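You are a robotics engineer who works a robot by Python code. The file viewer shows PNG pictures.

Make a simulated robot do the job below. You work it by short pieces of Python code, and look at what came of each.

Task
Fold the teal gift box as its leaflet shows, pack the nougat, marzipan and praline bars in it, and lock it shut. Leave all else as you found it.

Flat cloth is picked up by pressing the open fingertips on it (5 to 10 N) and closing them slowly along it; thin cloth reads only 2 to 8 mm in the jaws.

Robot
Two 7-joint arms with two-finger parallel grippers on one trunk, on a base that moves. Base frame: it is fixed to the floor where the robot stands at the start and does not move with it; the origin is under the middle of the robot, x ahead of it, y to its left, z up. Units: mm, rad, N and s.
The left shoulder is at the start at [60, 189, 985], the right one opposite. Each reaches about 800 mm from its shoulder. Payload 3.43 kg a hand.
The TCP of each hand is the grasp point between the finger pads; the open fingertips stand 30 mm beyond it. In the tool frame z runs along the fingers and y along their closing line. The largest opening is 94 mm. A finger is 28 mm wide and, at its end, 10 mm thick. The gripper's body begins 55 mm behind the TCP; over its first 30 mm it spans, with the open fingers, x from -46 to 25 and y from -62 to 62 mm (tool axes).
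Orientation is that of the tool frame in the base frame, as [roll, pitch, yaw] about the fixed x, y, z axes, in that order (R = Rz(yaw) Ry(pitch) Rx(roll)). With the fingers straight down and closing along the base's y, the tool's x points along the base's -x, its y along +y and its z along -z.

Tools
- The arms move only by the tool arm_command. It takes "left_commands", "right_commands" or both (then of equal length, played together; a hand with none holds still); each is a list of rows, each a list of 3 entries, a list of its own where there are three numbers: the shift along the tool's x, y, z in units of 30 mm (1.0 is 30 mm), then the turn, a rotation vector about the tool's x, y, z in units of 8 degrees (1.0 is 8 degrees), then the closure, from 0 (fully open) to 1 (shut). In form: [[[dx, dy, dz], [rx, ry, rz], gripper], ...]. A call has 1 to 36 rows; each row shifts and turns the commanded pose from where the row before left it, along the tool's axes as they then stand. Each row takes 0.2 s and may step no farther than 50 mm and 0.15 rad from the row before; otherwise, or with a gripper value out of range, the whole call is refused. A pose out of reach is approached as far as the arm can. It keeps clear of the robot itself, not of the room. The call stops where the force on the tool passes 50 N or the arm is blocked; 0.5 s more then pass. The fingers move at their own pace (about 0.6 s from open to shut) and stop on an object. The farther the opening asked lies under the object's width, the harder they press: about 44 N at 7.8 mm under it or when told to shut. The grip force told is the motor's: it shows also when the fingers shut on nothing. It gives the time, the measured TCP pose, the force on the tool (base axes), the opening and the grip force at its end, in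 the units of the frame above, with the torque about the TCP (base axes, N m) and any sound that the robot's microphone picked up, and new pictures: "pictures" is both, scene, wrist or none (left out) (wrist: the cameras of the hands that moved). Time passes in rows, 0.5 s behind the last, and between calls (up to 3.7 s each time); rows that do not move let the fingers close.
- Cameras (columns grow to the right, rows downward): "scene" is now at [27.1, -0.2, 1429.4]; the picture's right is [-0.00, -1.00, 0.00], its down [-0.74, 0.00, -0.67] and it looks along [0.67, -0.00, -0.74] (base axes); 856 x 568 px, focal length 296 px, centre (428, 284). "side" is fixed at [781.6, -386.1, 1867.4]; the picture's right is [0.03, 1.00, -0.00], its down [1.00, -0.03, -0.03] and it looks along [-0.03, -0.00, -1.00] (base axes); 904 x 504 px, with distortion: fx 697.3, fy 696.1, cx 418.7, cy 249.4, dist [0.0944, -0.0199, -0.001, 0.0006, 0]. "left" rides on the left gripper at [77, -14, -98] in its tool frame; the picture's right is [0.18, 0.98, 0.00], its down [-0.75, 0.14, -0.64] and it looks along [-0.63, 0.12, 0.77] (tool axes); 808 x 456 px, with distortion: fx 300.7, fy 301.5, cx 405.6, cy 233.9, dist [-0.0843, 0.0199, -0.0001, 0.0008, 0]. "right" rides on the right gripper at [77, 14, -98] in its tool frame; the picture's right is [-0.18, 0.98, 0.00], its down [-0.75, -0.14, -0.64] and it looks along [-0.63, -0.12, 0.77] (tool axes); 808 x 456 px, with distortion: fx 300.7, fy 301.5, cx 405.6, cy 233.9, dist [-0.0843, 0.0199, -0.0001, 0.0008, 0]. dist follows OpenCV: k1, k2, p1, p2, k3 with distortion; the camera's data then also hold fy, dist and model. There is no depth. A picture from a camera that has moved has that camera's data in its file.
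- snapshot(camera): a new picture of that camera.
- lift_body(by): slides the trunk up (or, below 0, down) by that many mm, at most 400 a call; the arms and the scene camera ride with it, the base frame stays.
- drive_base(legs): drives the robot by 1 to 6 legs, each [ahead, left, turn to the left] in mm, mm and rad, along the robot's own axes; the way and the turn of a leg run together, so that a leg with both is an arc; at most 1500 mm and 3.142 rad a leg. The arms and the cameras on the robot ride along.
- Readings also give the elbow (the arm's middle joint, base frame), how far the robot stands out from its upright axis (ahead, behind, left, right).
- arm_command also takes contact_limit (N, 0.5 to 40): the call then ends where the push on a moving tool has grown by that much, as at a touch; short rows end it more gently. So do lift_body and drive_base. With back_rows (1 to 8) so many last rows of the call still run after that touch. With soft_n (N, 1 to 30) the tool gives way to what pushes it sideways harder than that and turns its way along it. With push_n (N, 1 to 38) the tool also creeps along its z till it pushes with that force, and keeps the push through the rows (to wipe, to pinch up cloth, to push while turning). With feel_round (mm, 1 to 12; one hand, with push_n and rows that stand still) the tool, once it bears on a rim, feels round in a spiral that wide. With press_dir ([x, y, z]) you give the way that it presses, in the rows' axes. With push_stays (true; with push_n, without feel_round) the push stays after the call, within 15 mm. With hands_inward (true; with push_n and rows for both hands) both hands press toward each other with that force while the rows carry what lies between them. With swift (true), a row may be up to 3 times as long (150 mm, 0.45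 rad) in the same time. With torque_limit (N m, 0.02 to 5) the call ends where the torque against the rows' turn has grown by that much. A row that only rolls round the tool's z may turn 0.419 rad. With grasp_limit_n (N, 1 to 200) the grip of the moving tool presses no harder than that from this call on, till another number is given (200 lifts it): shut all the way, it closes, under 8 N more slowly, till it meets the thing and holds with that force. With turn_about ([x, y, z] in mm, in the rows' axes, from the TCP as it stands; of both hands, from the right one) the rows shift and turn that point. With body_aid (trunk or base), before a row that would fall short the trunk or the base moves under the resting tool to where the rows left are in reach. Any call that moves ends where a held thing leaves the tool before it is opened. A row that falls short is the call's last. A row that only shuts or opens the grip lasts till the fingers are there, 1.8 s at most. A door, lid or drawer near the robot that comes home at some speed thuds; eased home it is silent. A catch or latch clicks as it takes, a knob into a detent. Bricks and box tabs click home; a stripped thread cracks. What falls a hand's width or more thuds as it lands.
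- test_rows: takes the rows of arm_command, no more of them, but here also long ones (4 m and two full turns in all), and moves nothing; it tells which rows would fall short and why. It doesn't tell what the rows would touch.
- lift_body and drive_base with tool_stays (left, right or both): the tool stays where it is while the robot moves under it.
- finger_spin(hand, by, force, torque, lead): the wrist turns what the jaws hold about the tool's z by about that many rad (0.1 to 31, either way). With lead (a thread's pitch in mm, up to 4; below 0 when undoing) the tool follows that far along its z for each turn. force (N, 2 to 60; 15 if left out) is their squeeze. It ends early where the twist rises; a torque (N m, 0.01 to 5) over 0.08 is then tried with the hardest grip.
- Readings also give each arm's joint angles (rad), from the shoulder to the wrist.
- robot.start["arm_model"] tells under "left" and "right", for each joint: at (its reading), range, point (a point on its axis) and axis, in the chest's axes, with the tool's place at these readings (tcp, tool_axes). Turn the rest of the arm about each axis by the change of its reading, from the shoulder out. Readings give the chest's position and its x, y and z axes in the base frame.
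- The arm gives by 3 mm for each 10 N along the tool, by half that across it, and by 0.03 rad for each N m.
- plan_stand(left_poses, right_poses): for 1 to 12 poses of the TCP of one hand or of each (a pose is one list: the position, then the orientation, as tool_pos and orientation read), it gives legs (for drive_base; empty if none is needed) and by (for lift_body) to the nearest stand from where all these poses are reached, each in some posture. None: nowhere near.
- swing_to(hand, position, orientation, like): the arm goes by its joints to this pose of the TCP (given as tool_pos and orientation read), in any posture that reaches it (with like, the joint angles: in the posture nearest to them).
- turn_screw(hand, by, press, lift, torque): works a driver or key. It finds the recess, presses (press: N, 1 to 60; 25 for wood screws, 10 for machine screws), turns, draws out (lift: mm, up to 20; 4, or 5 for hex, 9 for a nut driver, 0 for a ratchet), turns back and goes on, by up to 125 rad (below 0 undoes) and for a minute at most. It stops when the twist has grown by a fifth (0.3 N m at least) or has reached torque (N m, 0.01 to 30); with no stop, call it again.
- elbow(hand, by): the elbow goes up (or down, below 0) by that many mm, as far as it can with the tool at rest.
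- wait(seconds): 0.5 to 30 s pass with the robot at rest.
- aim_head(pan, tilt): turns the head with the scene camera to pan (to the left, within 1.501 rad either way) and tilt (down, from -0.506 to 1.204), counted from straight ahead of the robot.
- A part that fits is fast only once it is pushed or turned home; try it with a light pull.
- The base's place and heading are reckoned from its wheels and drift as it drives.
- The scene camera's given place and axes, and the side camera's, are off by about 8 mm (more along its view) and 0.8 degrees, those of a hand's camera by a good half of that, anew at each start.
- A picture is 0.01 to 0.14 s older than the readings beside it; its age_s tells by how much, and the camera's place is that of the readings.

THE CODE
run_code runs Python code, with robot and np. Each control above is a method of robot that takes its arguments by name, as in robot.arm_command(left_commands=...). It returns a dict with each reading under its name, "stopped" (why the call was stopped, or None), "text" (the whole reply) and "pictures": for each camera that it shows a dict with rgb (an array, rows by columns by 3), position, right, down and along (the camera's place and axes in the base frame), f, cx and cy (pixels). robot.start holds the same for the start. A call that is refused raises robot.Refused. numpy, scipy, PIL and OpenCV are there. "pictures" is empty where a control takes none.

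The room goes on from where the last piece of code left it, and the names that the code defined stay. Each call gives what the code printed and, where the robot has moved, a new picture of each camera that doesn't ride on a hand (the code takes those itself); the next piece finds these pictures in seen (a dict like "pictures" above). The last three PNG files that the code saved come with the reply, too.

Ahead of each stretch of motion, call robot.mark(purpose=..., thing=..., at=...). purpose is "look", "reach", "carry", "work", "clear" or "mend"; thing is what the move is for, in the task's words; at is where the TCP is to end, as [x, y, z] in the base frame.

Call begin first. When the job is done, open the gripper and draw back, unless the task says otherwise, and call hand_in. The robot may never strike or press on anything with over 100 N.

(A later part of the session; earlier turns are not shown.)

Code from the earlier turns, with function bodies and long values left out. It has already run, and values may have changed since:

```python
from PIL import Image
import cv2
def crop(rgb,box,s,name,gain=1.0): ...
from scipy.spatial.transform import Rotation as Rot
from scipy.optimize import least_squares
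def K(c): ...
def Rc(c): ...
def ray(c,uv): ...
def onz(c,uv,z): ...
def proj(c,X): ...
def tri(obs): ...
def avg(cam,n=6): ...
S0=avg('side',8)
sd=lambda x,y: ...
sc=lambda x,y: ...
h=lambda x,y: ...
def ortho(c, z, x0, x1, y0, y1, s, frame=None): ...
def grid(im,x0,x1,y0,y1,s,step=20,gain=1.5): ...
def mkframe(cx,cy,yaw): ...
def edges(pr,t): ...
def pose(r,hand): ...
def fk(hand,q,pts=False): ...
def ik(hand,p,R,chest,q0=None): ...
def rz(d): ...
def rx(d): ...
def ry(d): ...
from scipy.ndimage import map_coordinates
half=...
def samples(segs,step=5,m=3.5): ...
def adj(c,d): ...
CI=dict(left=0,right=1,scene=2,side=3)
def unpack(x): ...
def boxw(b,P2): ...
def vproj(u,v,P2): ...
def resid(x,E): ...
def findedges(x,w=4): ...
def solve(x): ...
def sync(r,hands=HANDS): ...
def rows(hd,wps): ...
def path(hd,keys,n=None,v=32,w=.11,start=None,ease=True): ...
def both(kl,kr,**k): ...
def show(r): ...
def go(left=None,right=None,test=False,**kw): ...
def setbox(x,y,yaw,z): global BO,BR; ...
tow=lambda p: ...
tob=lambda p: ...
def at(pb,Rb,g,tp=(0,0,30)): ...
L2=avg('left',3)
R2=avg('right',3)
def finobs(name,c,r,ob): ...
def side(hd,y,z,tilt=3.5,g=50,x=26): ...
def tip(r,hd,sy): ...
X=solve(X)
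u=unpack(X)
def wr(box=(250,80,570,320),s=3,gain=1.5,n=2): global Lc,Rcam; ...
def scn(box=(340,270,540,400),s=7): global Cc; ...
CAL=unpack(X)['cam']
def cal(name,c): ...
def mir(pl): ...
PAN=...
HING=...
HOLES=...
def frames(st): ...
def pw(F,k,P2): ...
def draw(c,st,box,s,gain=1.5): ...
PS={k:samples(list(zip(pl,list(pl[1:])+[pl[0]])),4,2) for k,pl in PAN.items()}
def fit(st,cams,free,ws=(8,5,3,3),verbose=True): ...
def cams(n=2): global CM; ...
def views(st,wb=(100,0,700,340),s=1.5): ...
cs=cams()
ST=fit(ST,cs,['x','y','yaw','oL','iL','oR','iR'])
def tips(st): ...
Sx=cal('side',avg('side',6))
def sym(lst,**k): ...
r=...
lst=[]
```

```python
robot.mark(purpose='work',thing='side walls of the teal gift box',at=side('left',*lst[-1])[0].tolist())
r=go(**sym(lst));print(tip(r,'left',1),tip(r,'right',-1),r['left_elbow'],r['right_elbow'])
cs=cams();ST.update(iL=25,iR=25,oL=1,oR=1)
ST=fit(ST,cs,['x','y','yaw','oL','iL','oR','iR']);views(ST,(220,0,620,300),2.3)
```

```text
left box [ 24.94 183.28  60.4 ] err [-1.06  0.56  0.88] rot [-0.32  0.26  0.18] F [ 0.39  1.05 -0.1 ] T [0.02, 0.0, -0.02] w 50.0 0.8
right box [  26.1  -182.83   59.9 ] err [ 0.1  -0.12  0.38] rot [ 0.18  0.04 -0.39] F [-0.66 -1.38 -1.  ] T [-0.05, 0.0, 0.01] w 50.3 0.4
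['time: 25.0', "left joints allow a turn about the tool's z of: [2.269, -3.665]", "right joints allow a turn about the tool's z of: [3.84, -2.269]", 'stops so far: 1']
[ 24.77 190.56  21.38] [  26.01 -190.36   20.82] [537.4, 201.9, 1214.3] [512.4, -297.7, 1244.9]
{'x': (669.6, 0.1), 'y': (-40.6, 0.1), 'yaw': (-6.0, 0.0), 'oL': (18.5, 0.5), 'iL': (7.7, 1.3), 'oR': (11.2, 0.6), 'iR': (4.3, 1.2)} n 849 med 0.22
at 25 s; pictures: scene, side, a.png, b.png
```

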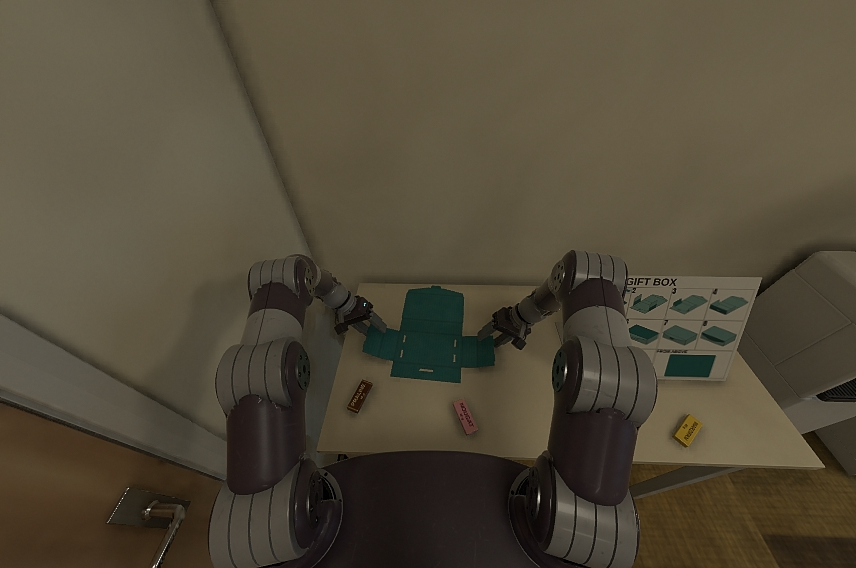

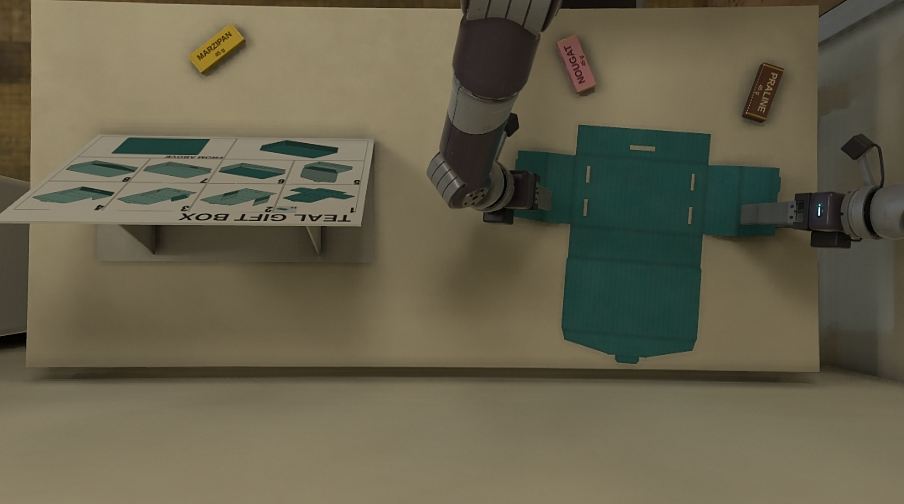

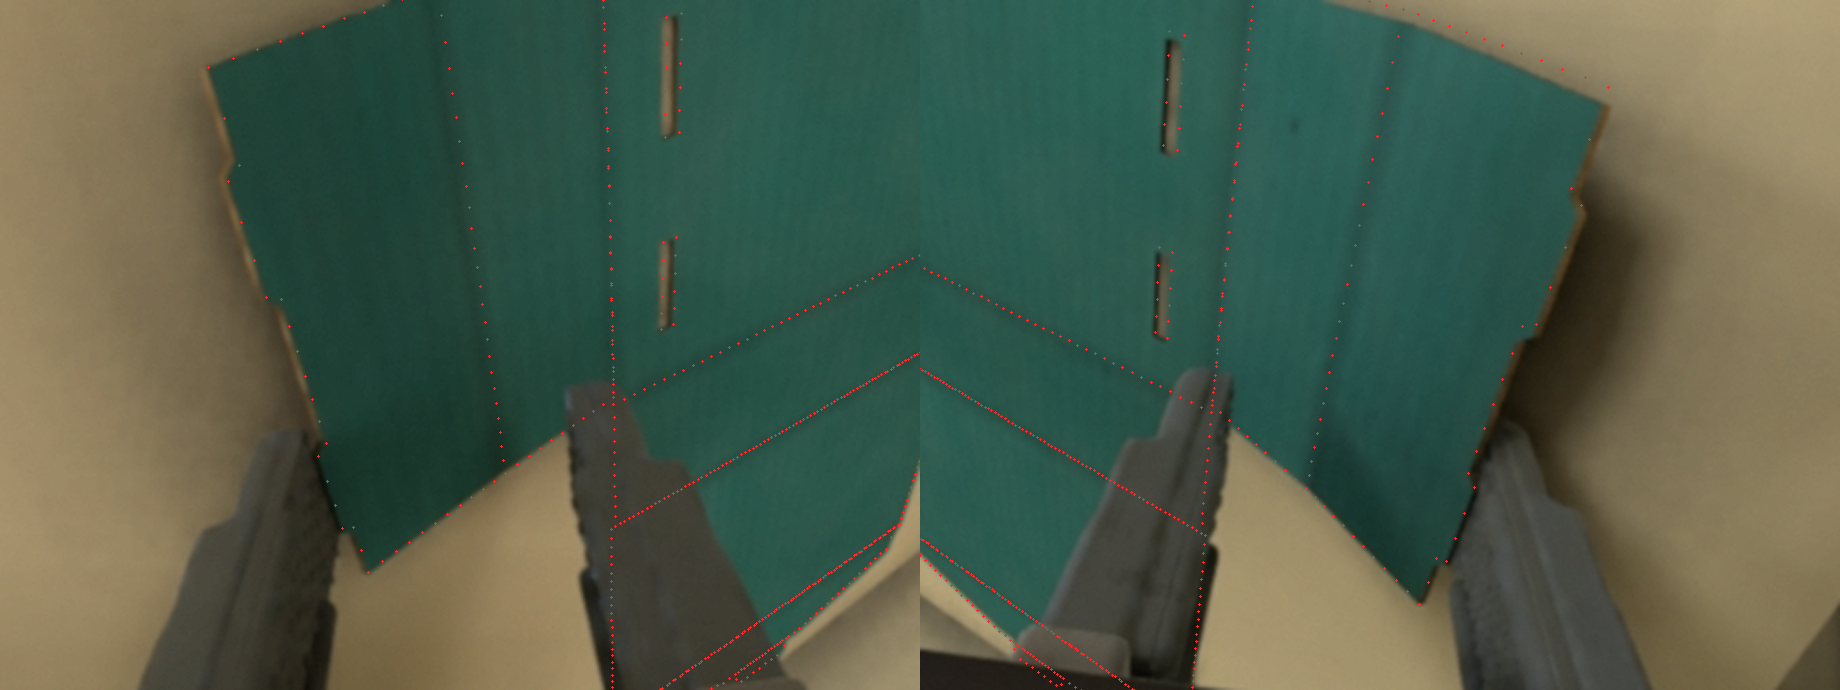

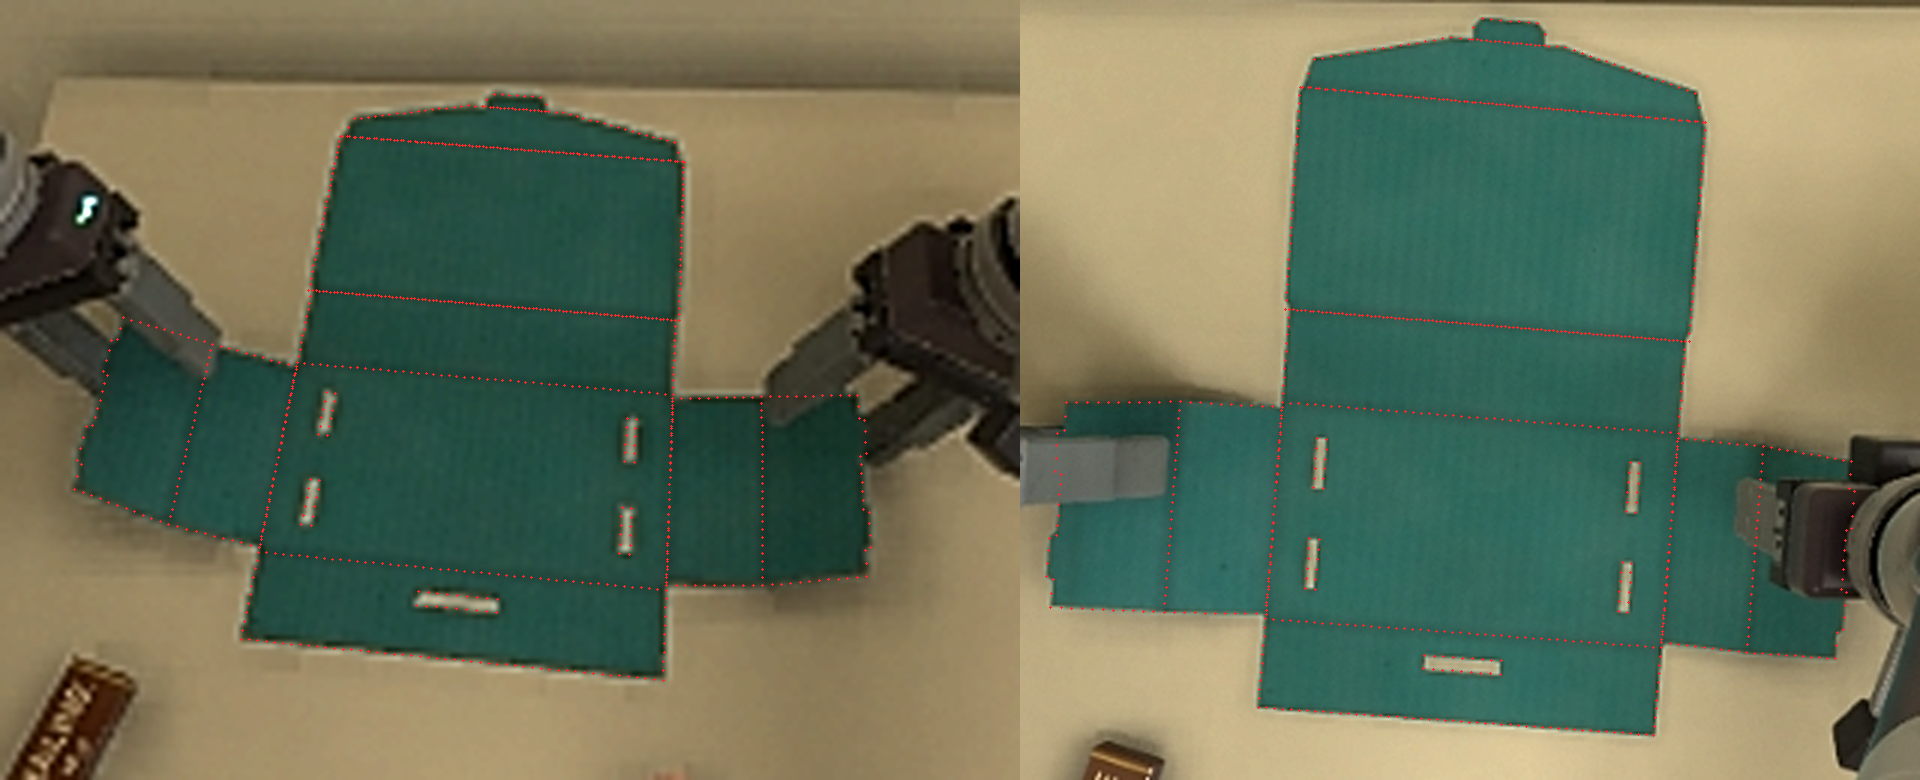

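```python
setbox(ST['x'],ST['y'],ST['yaw'],780.)
def seq(th0,c):
    out=[]
    for f,Rr,ta in [(.12,97.8,27),(.3,97,22),(.48,96.1,17),(.66,95.2,12),(.84,94.3,8),(1,93.6,6)]:
        out.append((th0+(35-th0)*f,Rr,ta))
    out+=[(40,93.3,5),(45,93,5),(50,92.5,5)]
    return [(100.7+Rr*np.cos(np.radians(t))-c*np.sin(np.radians(ta)),.5+Rr*np.sin(np.radians(t))-c*np.cos(np.radians(ta)),ta) for t,Rr,ta in out]
l=seq(22.6,18)+[(151,56,5),(143,56,5),(134,54,5),(125,50,6),(116,45,6),(108,40,7),(101,37,7),(96,35,8),(93,35,8),(93,35,8),(93,35,8)]
rr=seq(13.5,2.5)+[(152,70,5),(143,67,5),(134,61,5),(125,53,6),(116,46,6),(108,40,7),(101,37,7),(96,35,8),(93,35,8),(93,35,8),(93,35,8)]
print(tip(r,'left',1),tip(r,'right',-1));print(np.c_[l,rr])
W=dict(left=[side('left',*a) for a in l],right=[side('right',*a) for a in rr])
t=go(**W,test=True)
if 'every row' in t['text']:
    robot.mark(purpose='work',thing='side walls of the teal gift box',at=W['left'][-1][0].tolist())
    r=go(**W);cs=cams();ST.update(oL=103,oR=103,iL=20,iR=20)
    ST=fit(ST,cs,['x','y','yaw','oL','iL','oR','iR'],ws=(16,10,8,5,3));views(ST,(170,0,670,340),1.9)
```

```text
[ 24.64 183.73  21.38] [  26.41 -197.19   20.82]
[[181.81  24.38  27.   193.54  25.36  27.  ]
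 [180.9   26.82  22.   190.94  31.28  22.  ]
 [179.85  29.22  17.   187.88  36.92  17.  ]
 [178.74  31.62  12.   184.48  42.29  12.  ]
 [177.27  34.06   8.   180.7   47.38   8.  ]
 [175.49  36.29   6.   177.11  51.7    6.  ]
 [170.6   42.54   5.   171.95  57.98   5.  ]
 [164.89  48.33   5.   166.24  63.77   5.  ]
 [158.59  53.43   5.   159.94  68.87   5.  ]
 [151.    56.     5.   152.    70.     5.  ]
 [143.    56.     5.   143.    67.     5.  ]
 [134.    54.     5.   134.    61.     5.  ]
 [125.    50.     6.   125.    53.     6.  ]
 [116.    45.     6.   116.    46.     6.  ]
 [108.    40.     7.   108.    40.     7.  ]
 [101.    37.     7.   101.    37.     7.  ]
 [ 96.    35.     8.    96.    35.     8.  ]
 [ 93.    35.     8.    93.    35.     8.  ]
 [ 93.    35.     8.    93.    35.     8.  ]
 [ 93.    35.     8.    93.    35.     8.  ]]
every row is in reach
left box [26.55 72.36 69.8 ] err [0.55 0.93 1.47] rot [0.01 0.06 0.2 ] F [-0.48  0.75  0.5 ] T [0.02, 0.04, 0.0] w 50.0 0.2
right box [ 23.82 -70.8   68.1 ] err [-2.18  0.63 -0.23] rot [ 0.05 -0.06 -0.54] F [0.84 0.59 0.6 ] T [-0.02, 0.0, 0.0] w 50.4 0.0
['time: 29.2', "left joints allow a turn about the tool's z of: [2.793, -2.967]", "right joints allow a turn about the tool's z of: [2.967, -2.967]", 'stops so far: 1']
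{'x': (671.9, 0.3), 'y': (-33.6, 0.2), 'yaw': (-6.0, 0.2), 'oL': (102.5, 0.3), 'iL': (36.1, 0.5), 'oR': (56.2, 49.5), 'iR': (20.0, 33.3)} n 157 med 0.2
at 29 s; pictures: scene, side, a.png, b.png
```

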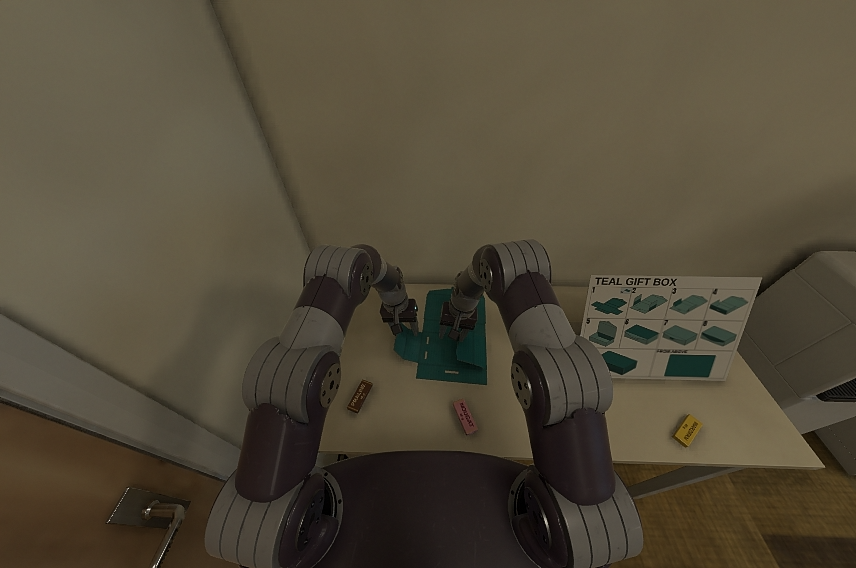

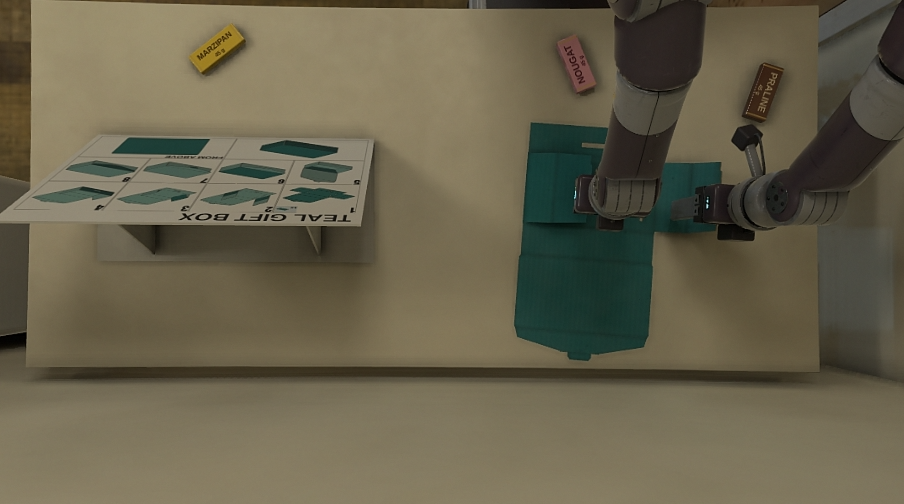

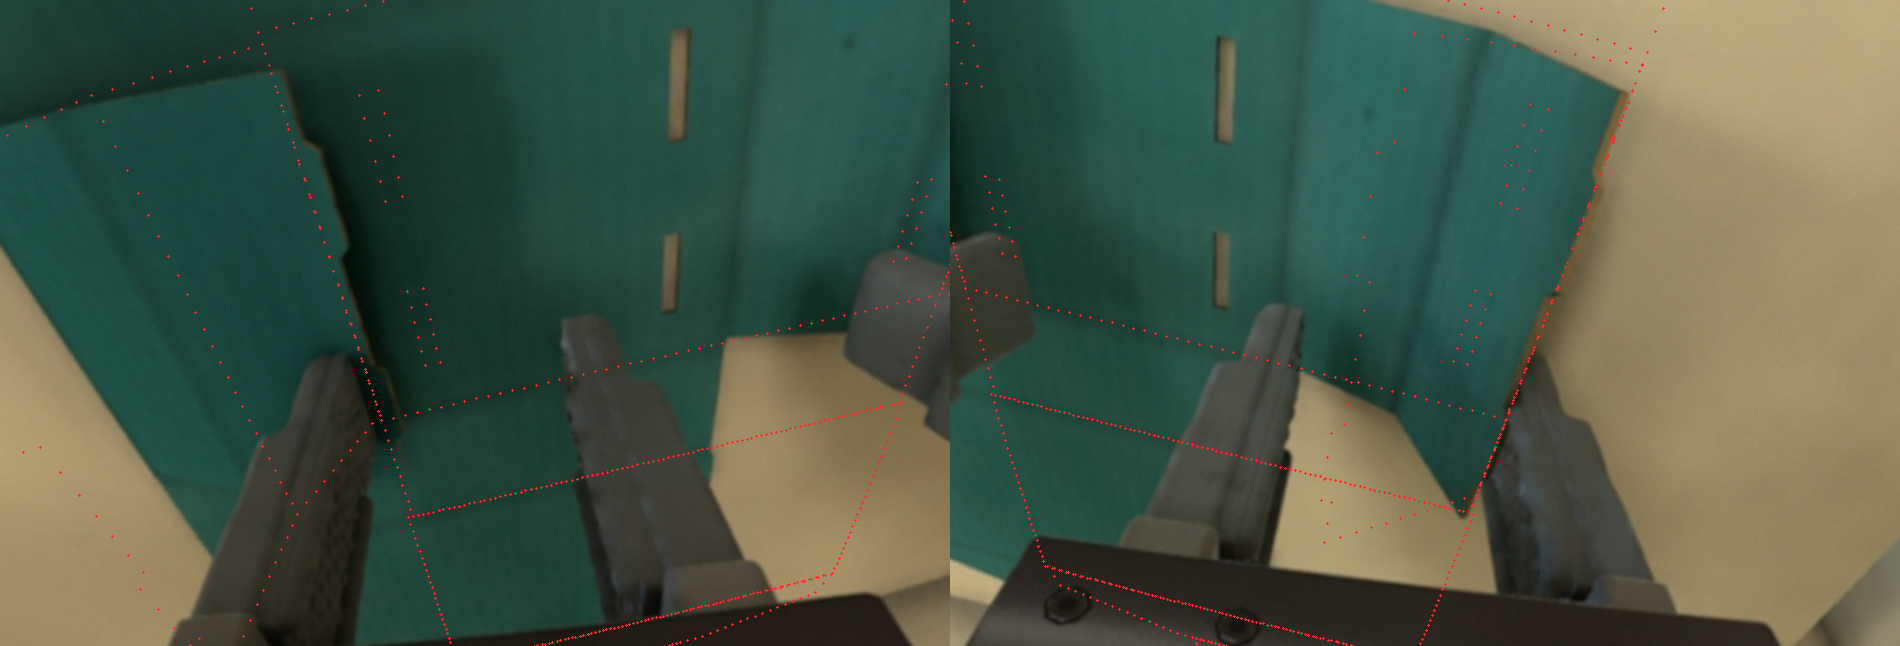

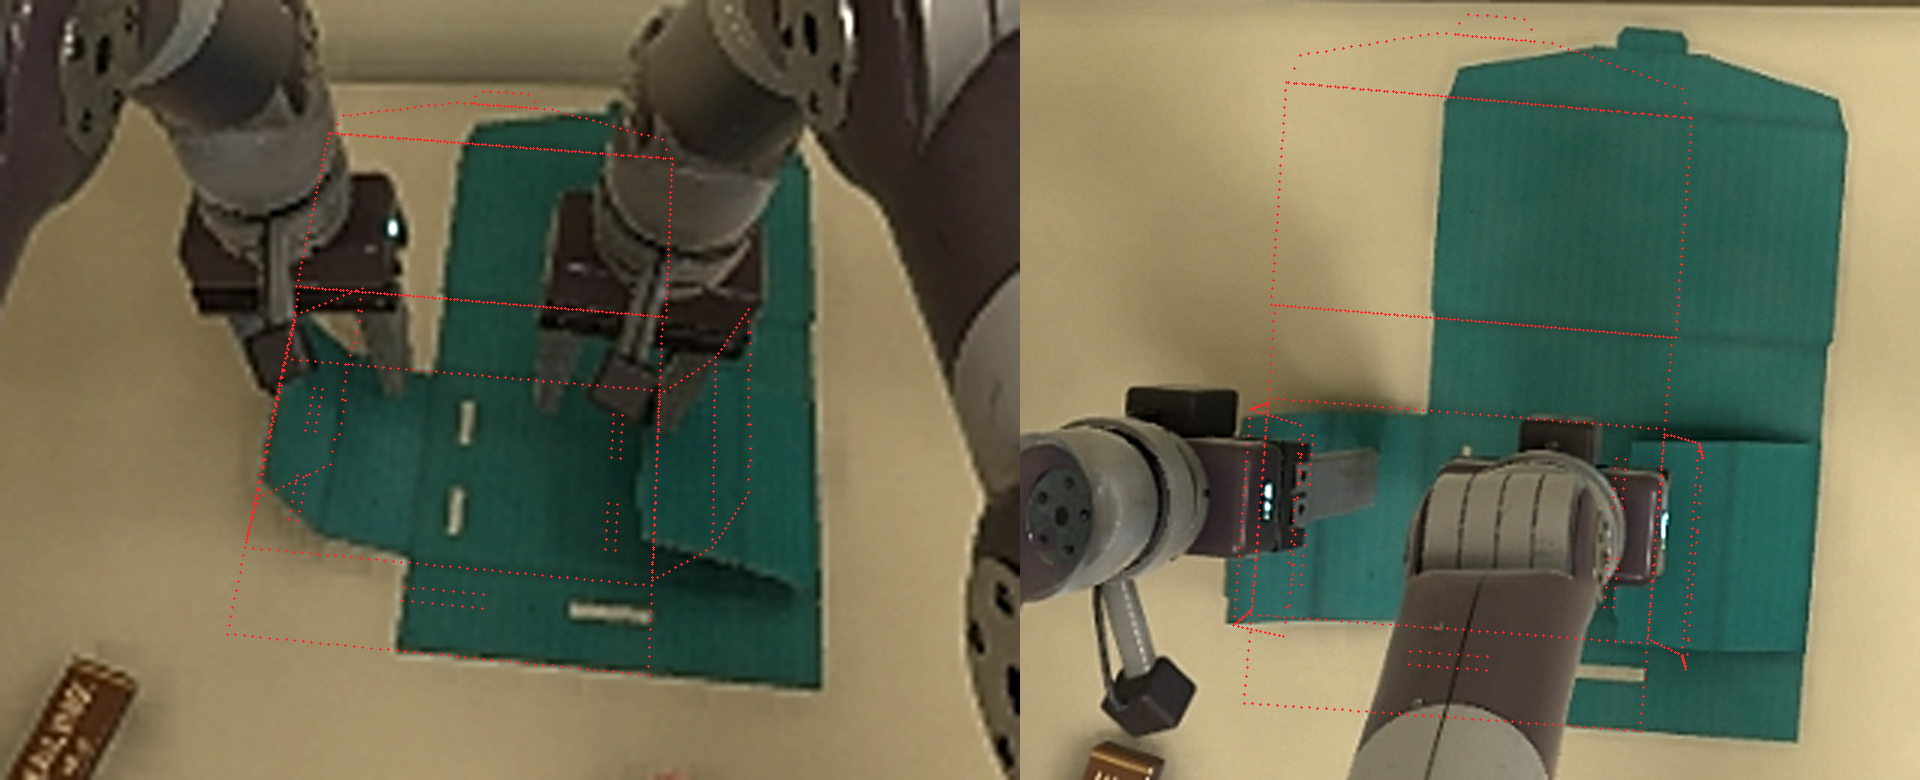

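```python
ST.update(x=663,y=-116,yaw=-5,oL=25,iL=30,oR=135,iR=35)
ST=fit(ST,[CM['side'],CM['scene']],['x','y','yaw'],ws=(12,8,5))
ST=fit(ST,cs,['x','y','yaw','z','oL','iL'],ws=(16,10,5,3))
def fitpts(st,obs,free):
    st=dict(st);v0=np.array([st[k] for k in free],float)
    def f(v):
        s2=dict(st);s2.update(zip(free,v));F=frames(s2)
        return np.concatenate([proj(c,pw(F,k,p))[0]-np.array(uv) for c,k,p,uv in obs]+[(v-v0)*.02])
    s=least_squares(f,v0);st.update(zip(free,s.x));print(dict(zip(free,s.x.round(1))),s.fun[:-len(free)]);return st
ST=fitpts(ST,[(CM['right'],'iR',(-50.7,-196.6),(170+283/1.9,70/1.9)),(CM['right'],'iR',(-53.5,-147.25),(170+38/1.9,116/1.9))],['oR','iR'])
views(ST,(100,0,700,340),1.55)
```

```text
{'x': (663.8, 0.2), 'y': (-114.6, 0.1), 'yaw': (-5.7, 0.1)} n 551 med 0.22
{'x': (663.8, 0.1), 'y': (-115.0, 0.1), 'yaw': (-5.7, 0.0), 'z': (782.1, 0.1), 'oL': (20.7, 0.5), 'iL': (41.1, 0.7)} n 768 med 0.21
{'oR': np.float64(147.8), 'iR': np.float64(26.7)} [-1.76 -3.37 -0.06 -1.6 ]
at 29 s; pictures: a.png, b.png
```

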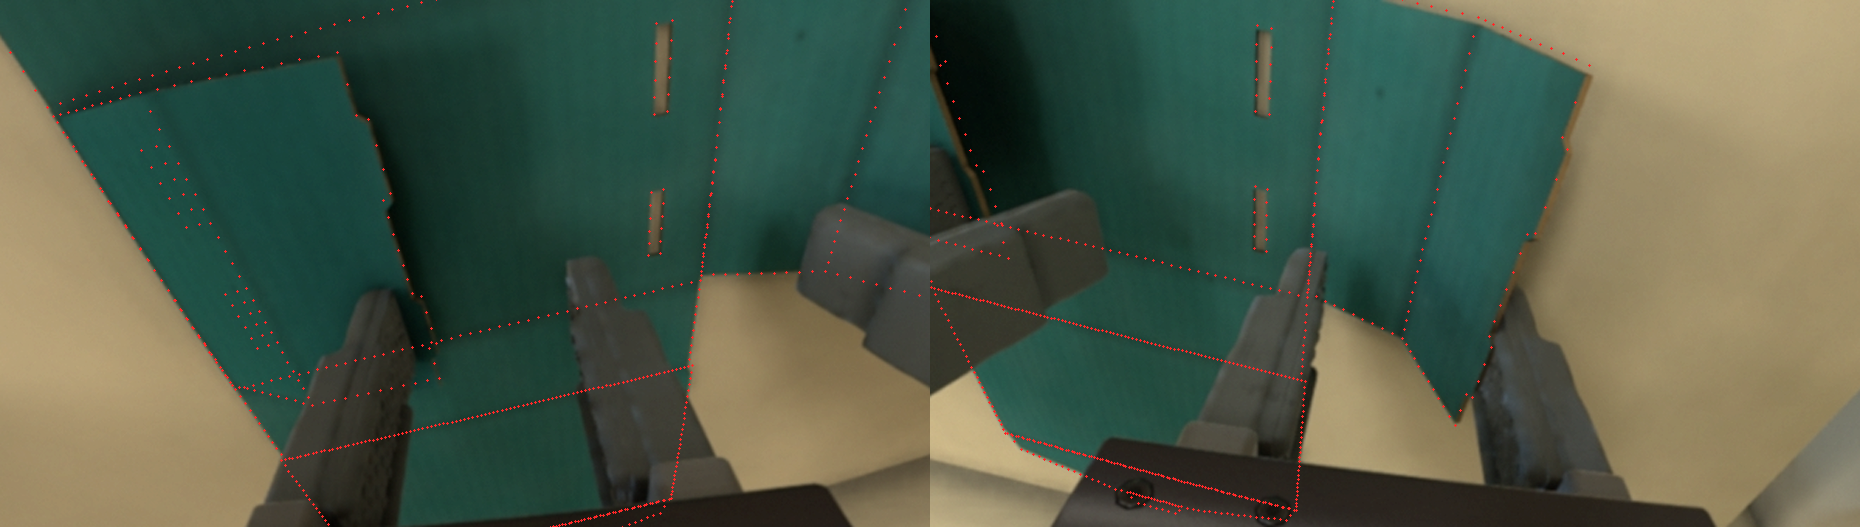

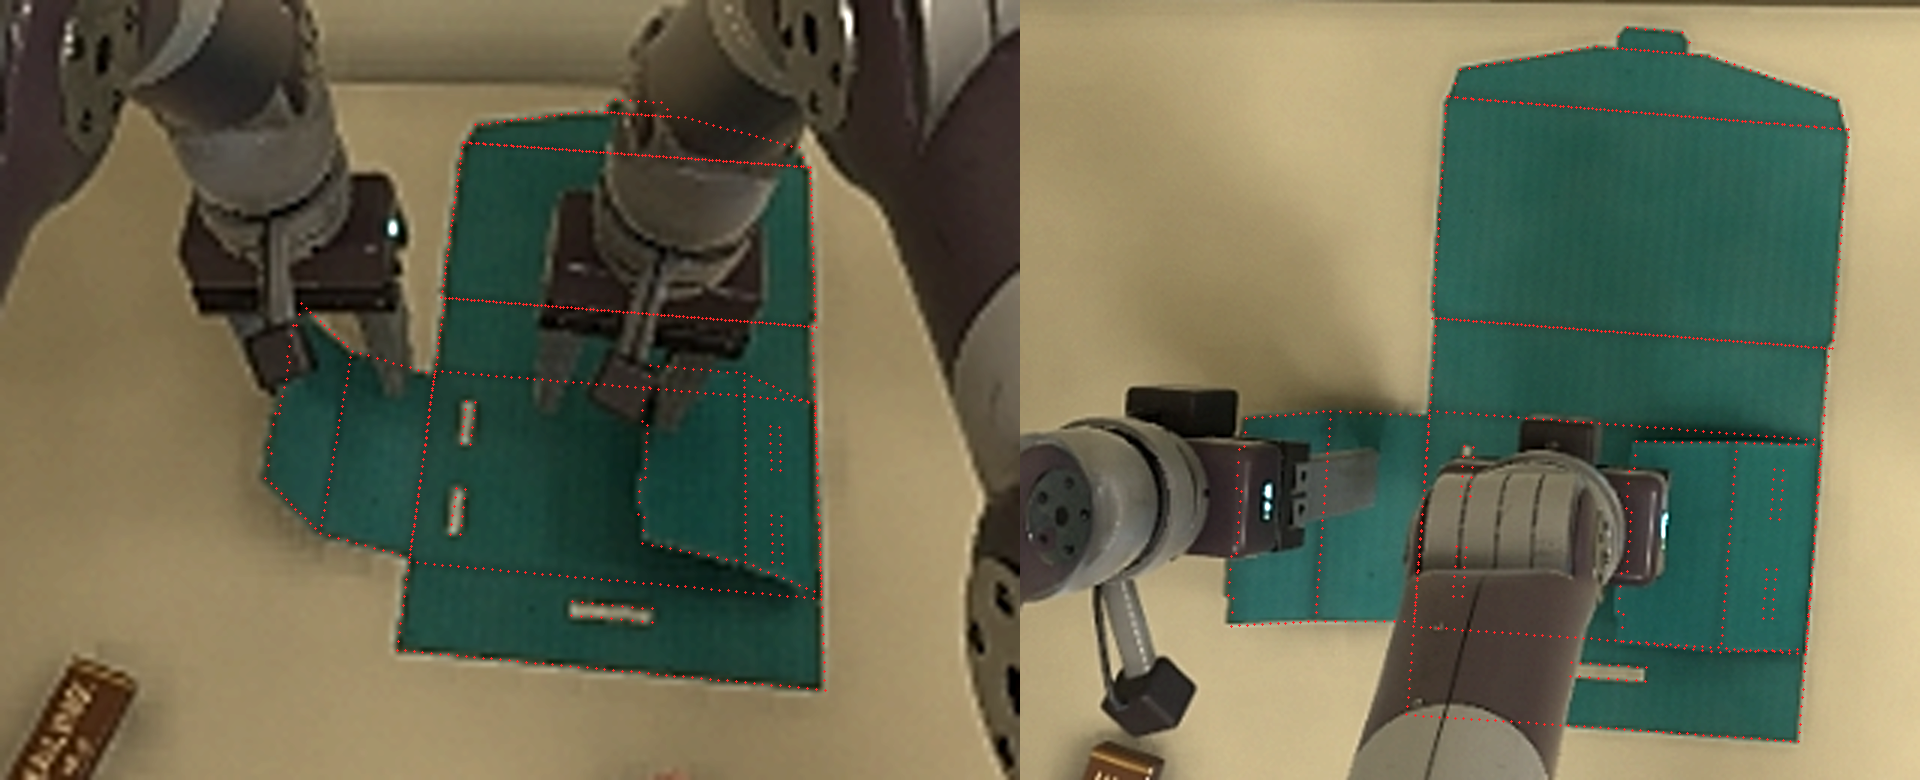

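```python
setbox(ST['x'],ST['y'],ST['yaw'],780.)
print(tip(r,'left',1),tip(r,'right',-1),tip(r,'right',1))
k=[at((22,7,52),rx(7),46),at((20,7,64),rx(6),30),at((18,8,68),rx(5),10),at((16,8,62),rx(5),0),at((15,8,50),rx(5),0)]
robot.mark(purpose='mend',thing='floor of the teal gift box',at=k[-1][0].tolist())
r=go(right=k);cs=cams()
ST=fit(ST,[CM['side'],CM['scene']],['x','y','yaw'],ws=(16,12,8,5))
ST=fit(ST,cs,['x','y','yaw','z','oL','iL'],ws=(16,10,5,3));ST.update(oR=120,iR=15);views(ST,(100,0,700,340),1.55)
```

```text
[ 25.18 168.43  36.47] [ 21.57 -18.02  34.72] [22.28 33.86 42.07]
left box [ 25.29 146.87  69.6 ] err [0.66 0.94 1.27] rot [0.01 0.06 0.2 ] F [0.65 0.57 0.2 ] T [-0.01, -0.04, 0.03] w 50.0 0.1
right box [14.08  4.95 79.  ] err [-0.92 -0.44 -0.89] rot [ 0.17 -0.19 -0.33] F [-0.07 -0.31  0.2 ] T [-0.01, -0.01, -0.03] w 0.1 34.2
['time: 30.6', "right joints allow a turn about the tool's z of: [2.793, -3.142]", 'stops so far: 1']
{'x': (663.8, 0.1), 'y': (-120.7, 0.2), 'yaw': (-5.4, 0.1)} n 428 med 0.17
{'x': (664.0, 0.1), 'y': (-121.4, 0.1), 'yaw': (-5.3, 0.0), 'z': (782.6, 0.2), 'oL': (21.3, 0.6), 'iL': (32.3, 1.0)} n 655 med 0.29
at 31 s; pictures: scene, side, a.png, b.png
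```

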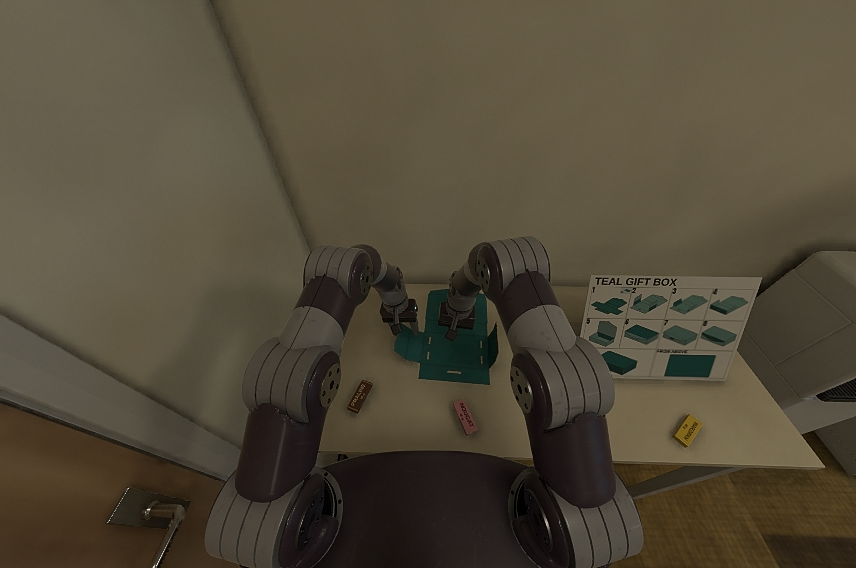

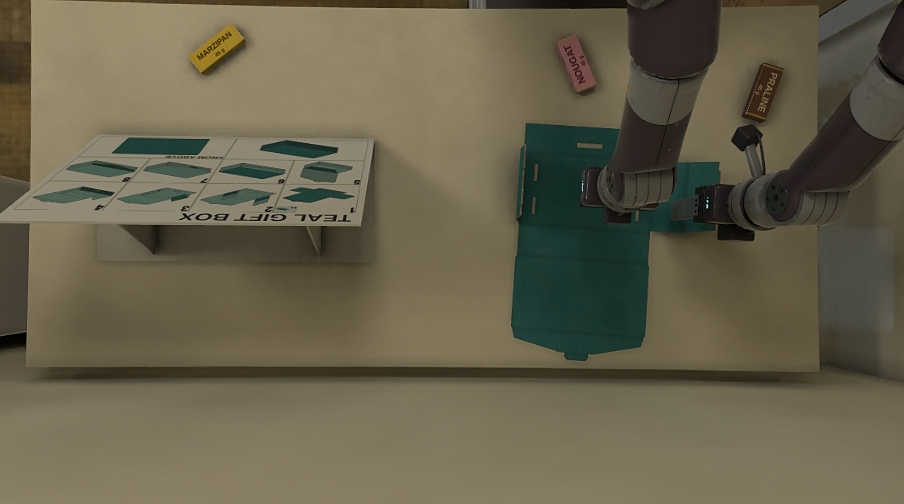

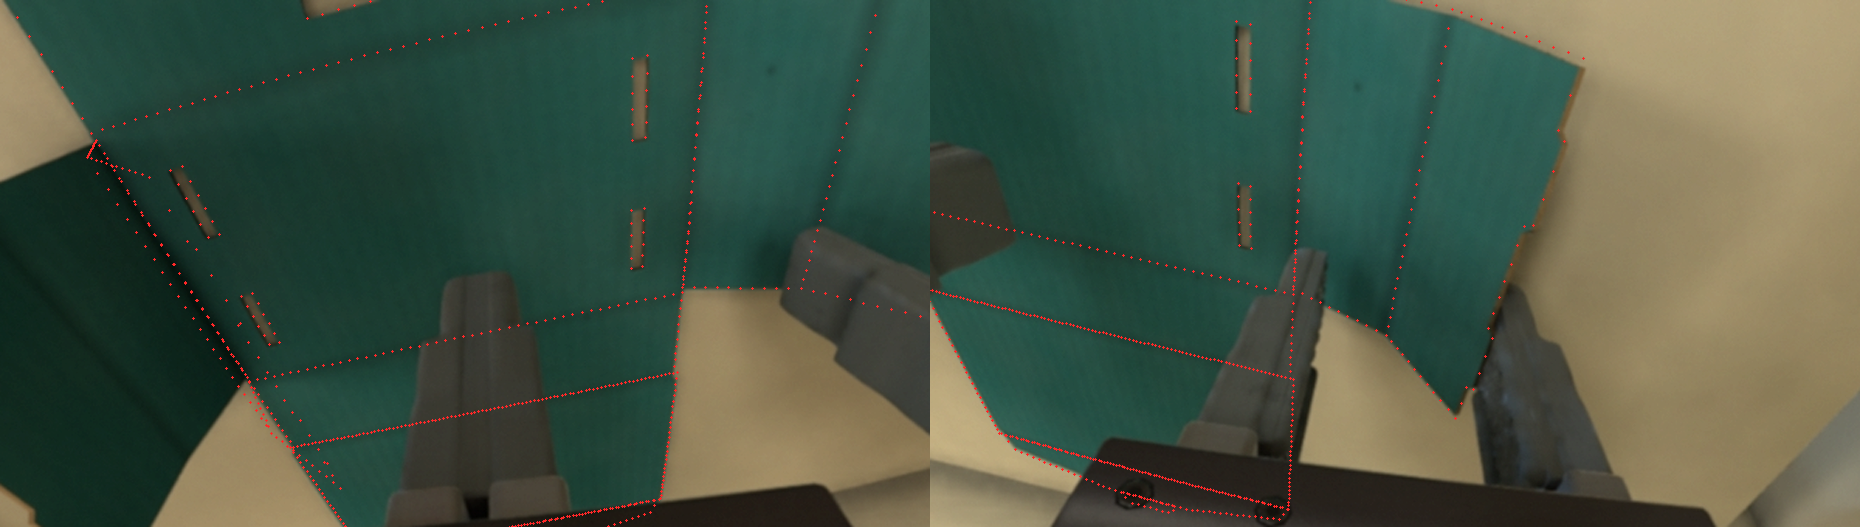

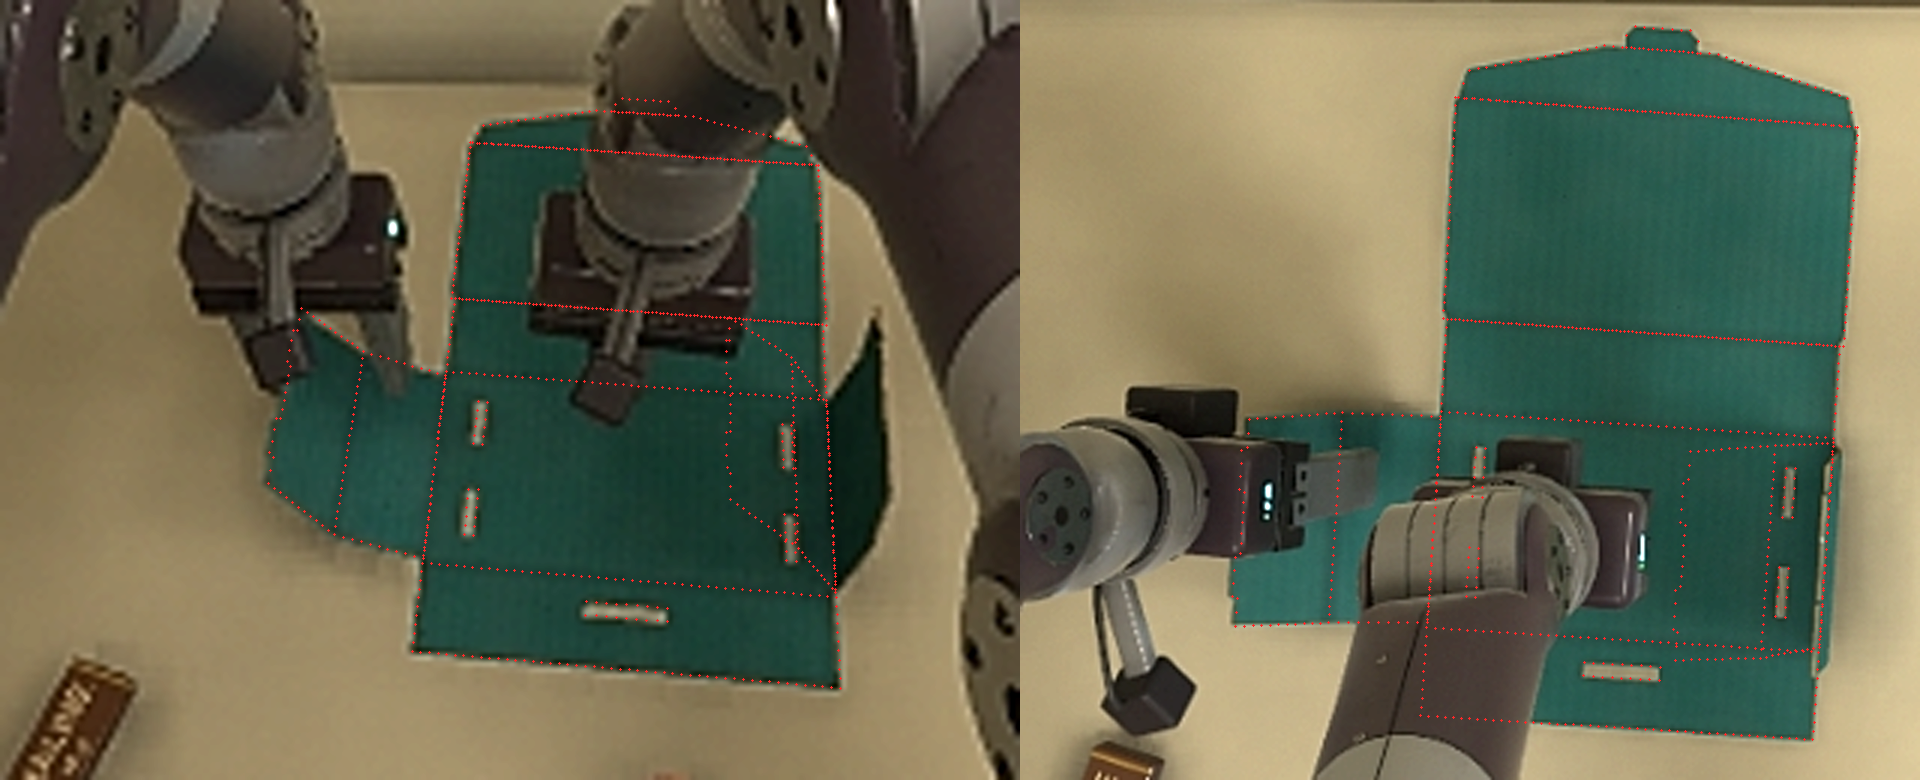

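```python
ST.update(oR=76,iR=15,z=781.5)
ST=fit(ST,cs,['x','y','yaw','z','oL','iL','oR','iR'],ws=(16,10,5,3));views(ST,(0,0,700,400),1.35)
```

```text
{'x': (664.1, 0.1), 'y': (-121.5, 0.1), 'yaw': (-5.3, 0.0), 'z': (782.6, 0.1), 'oL': (21.1, 0.6), 'iL': (32.5, 0.9), 'oR': (76.3, 0.2), 'iR': (12.7, 0.5)} n 813 med 0.25
at 31 s; pictures: a.png, b.png
```

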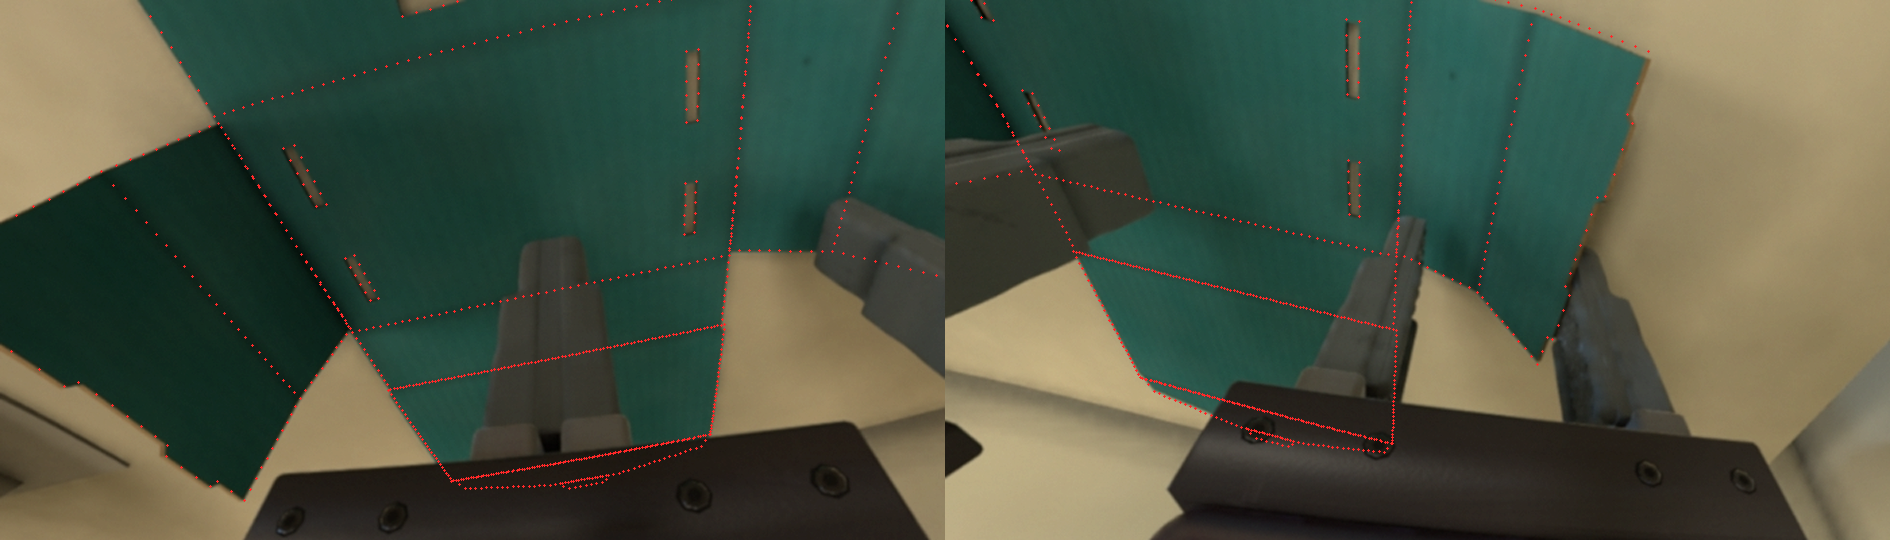

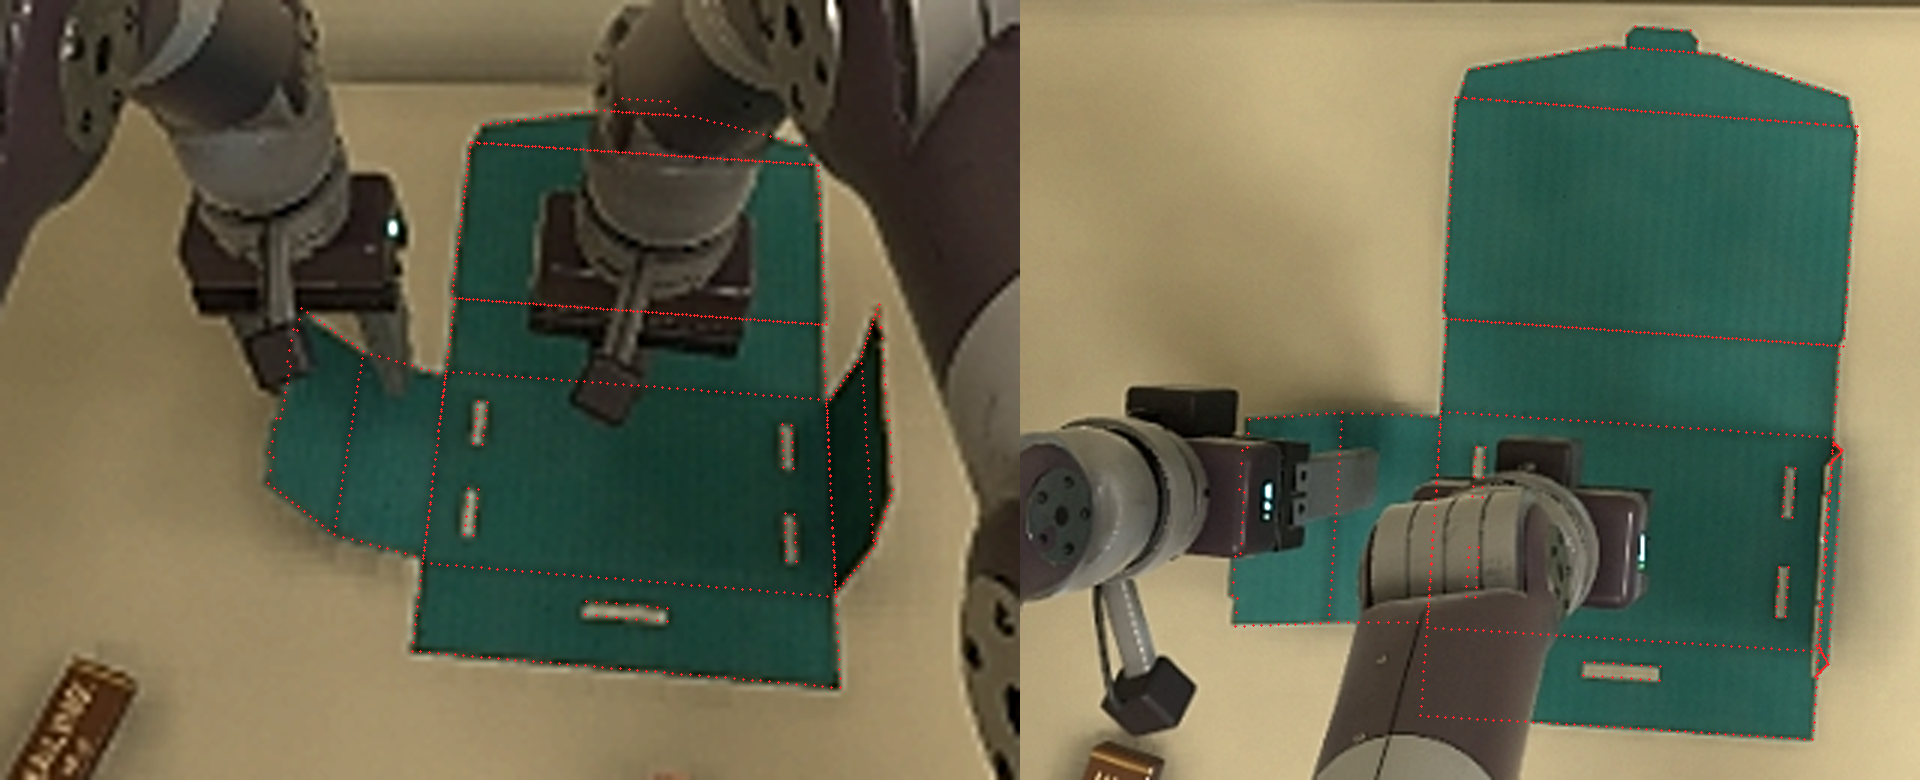

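```python
setbox(ST['x'],ST['y'],ST['yaw'],780.)
k=path('right',[at((15,-38,14),rx(3),0)],n=4)+[at((15,-42,z),rx(3),0) for z in (6,2,-.5,-1.3,-1.3,-1.3)]
robot.mark(purpose='reach',thing='floor of the teal gift box',at=k[-1][0].tolist())
r=go(right=k)
print(tip(r,'left',1))
def pol(th,rad,ta,g): return side('left',100.7+rad*np.cos(np.radians(th)),1.3+rad*np.sin(np.radians(th)),ta,g,x=24)
kl=[pol(*a) for a in [(30,80,11,50),(39,78,15,50),(50,76,19,50),(62,76,23,50),(75,78,27,50),(88,80,31,50),(101,80,34,50),(114,79,36,50),(127,78,38,40),(139,77,40,25),(149,76,40,10),(155,76,40,10),(155,76,40,10),(146,80,38,10),(130,88,32,10),(112,98,25,25),(98,106,17,40),(90,110,9,55),(87,112,3,55)]]
go(left=kl,test=True)
```

```text
left box [ 25.48 153.04  69.7 ] err [0.57 0.93 1.37] rot [0.01 0.06 0.32] F [-0.26  0.68  0.2 ] T [0.04, -0.02, -0.03] w 50.0 0.1
right box [ 14.17 -42.82  32.3 ] err [-0.83  0.75  3.64] rot [ 0.08  0.11 -0.34] F [-3.1  -0.18 10.2 ] T [-0.02, 0.07, -0.01] w 0.1 34.3
['time: 32.7', "right joints allow a turn about the tool's z of: [2.793, -2.967]", 'stops so far: 1']
[ 25.59 174.61  36.37]
every row is in reach
at 33 s; pictures: scene, side
```

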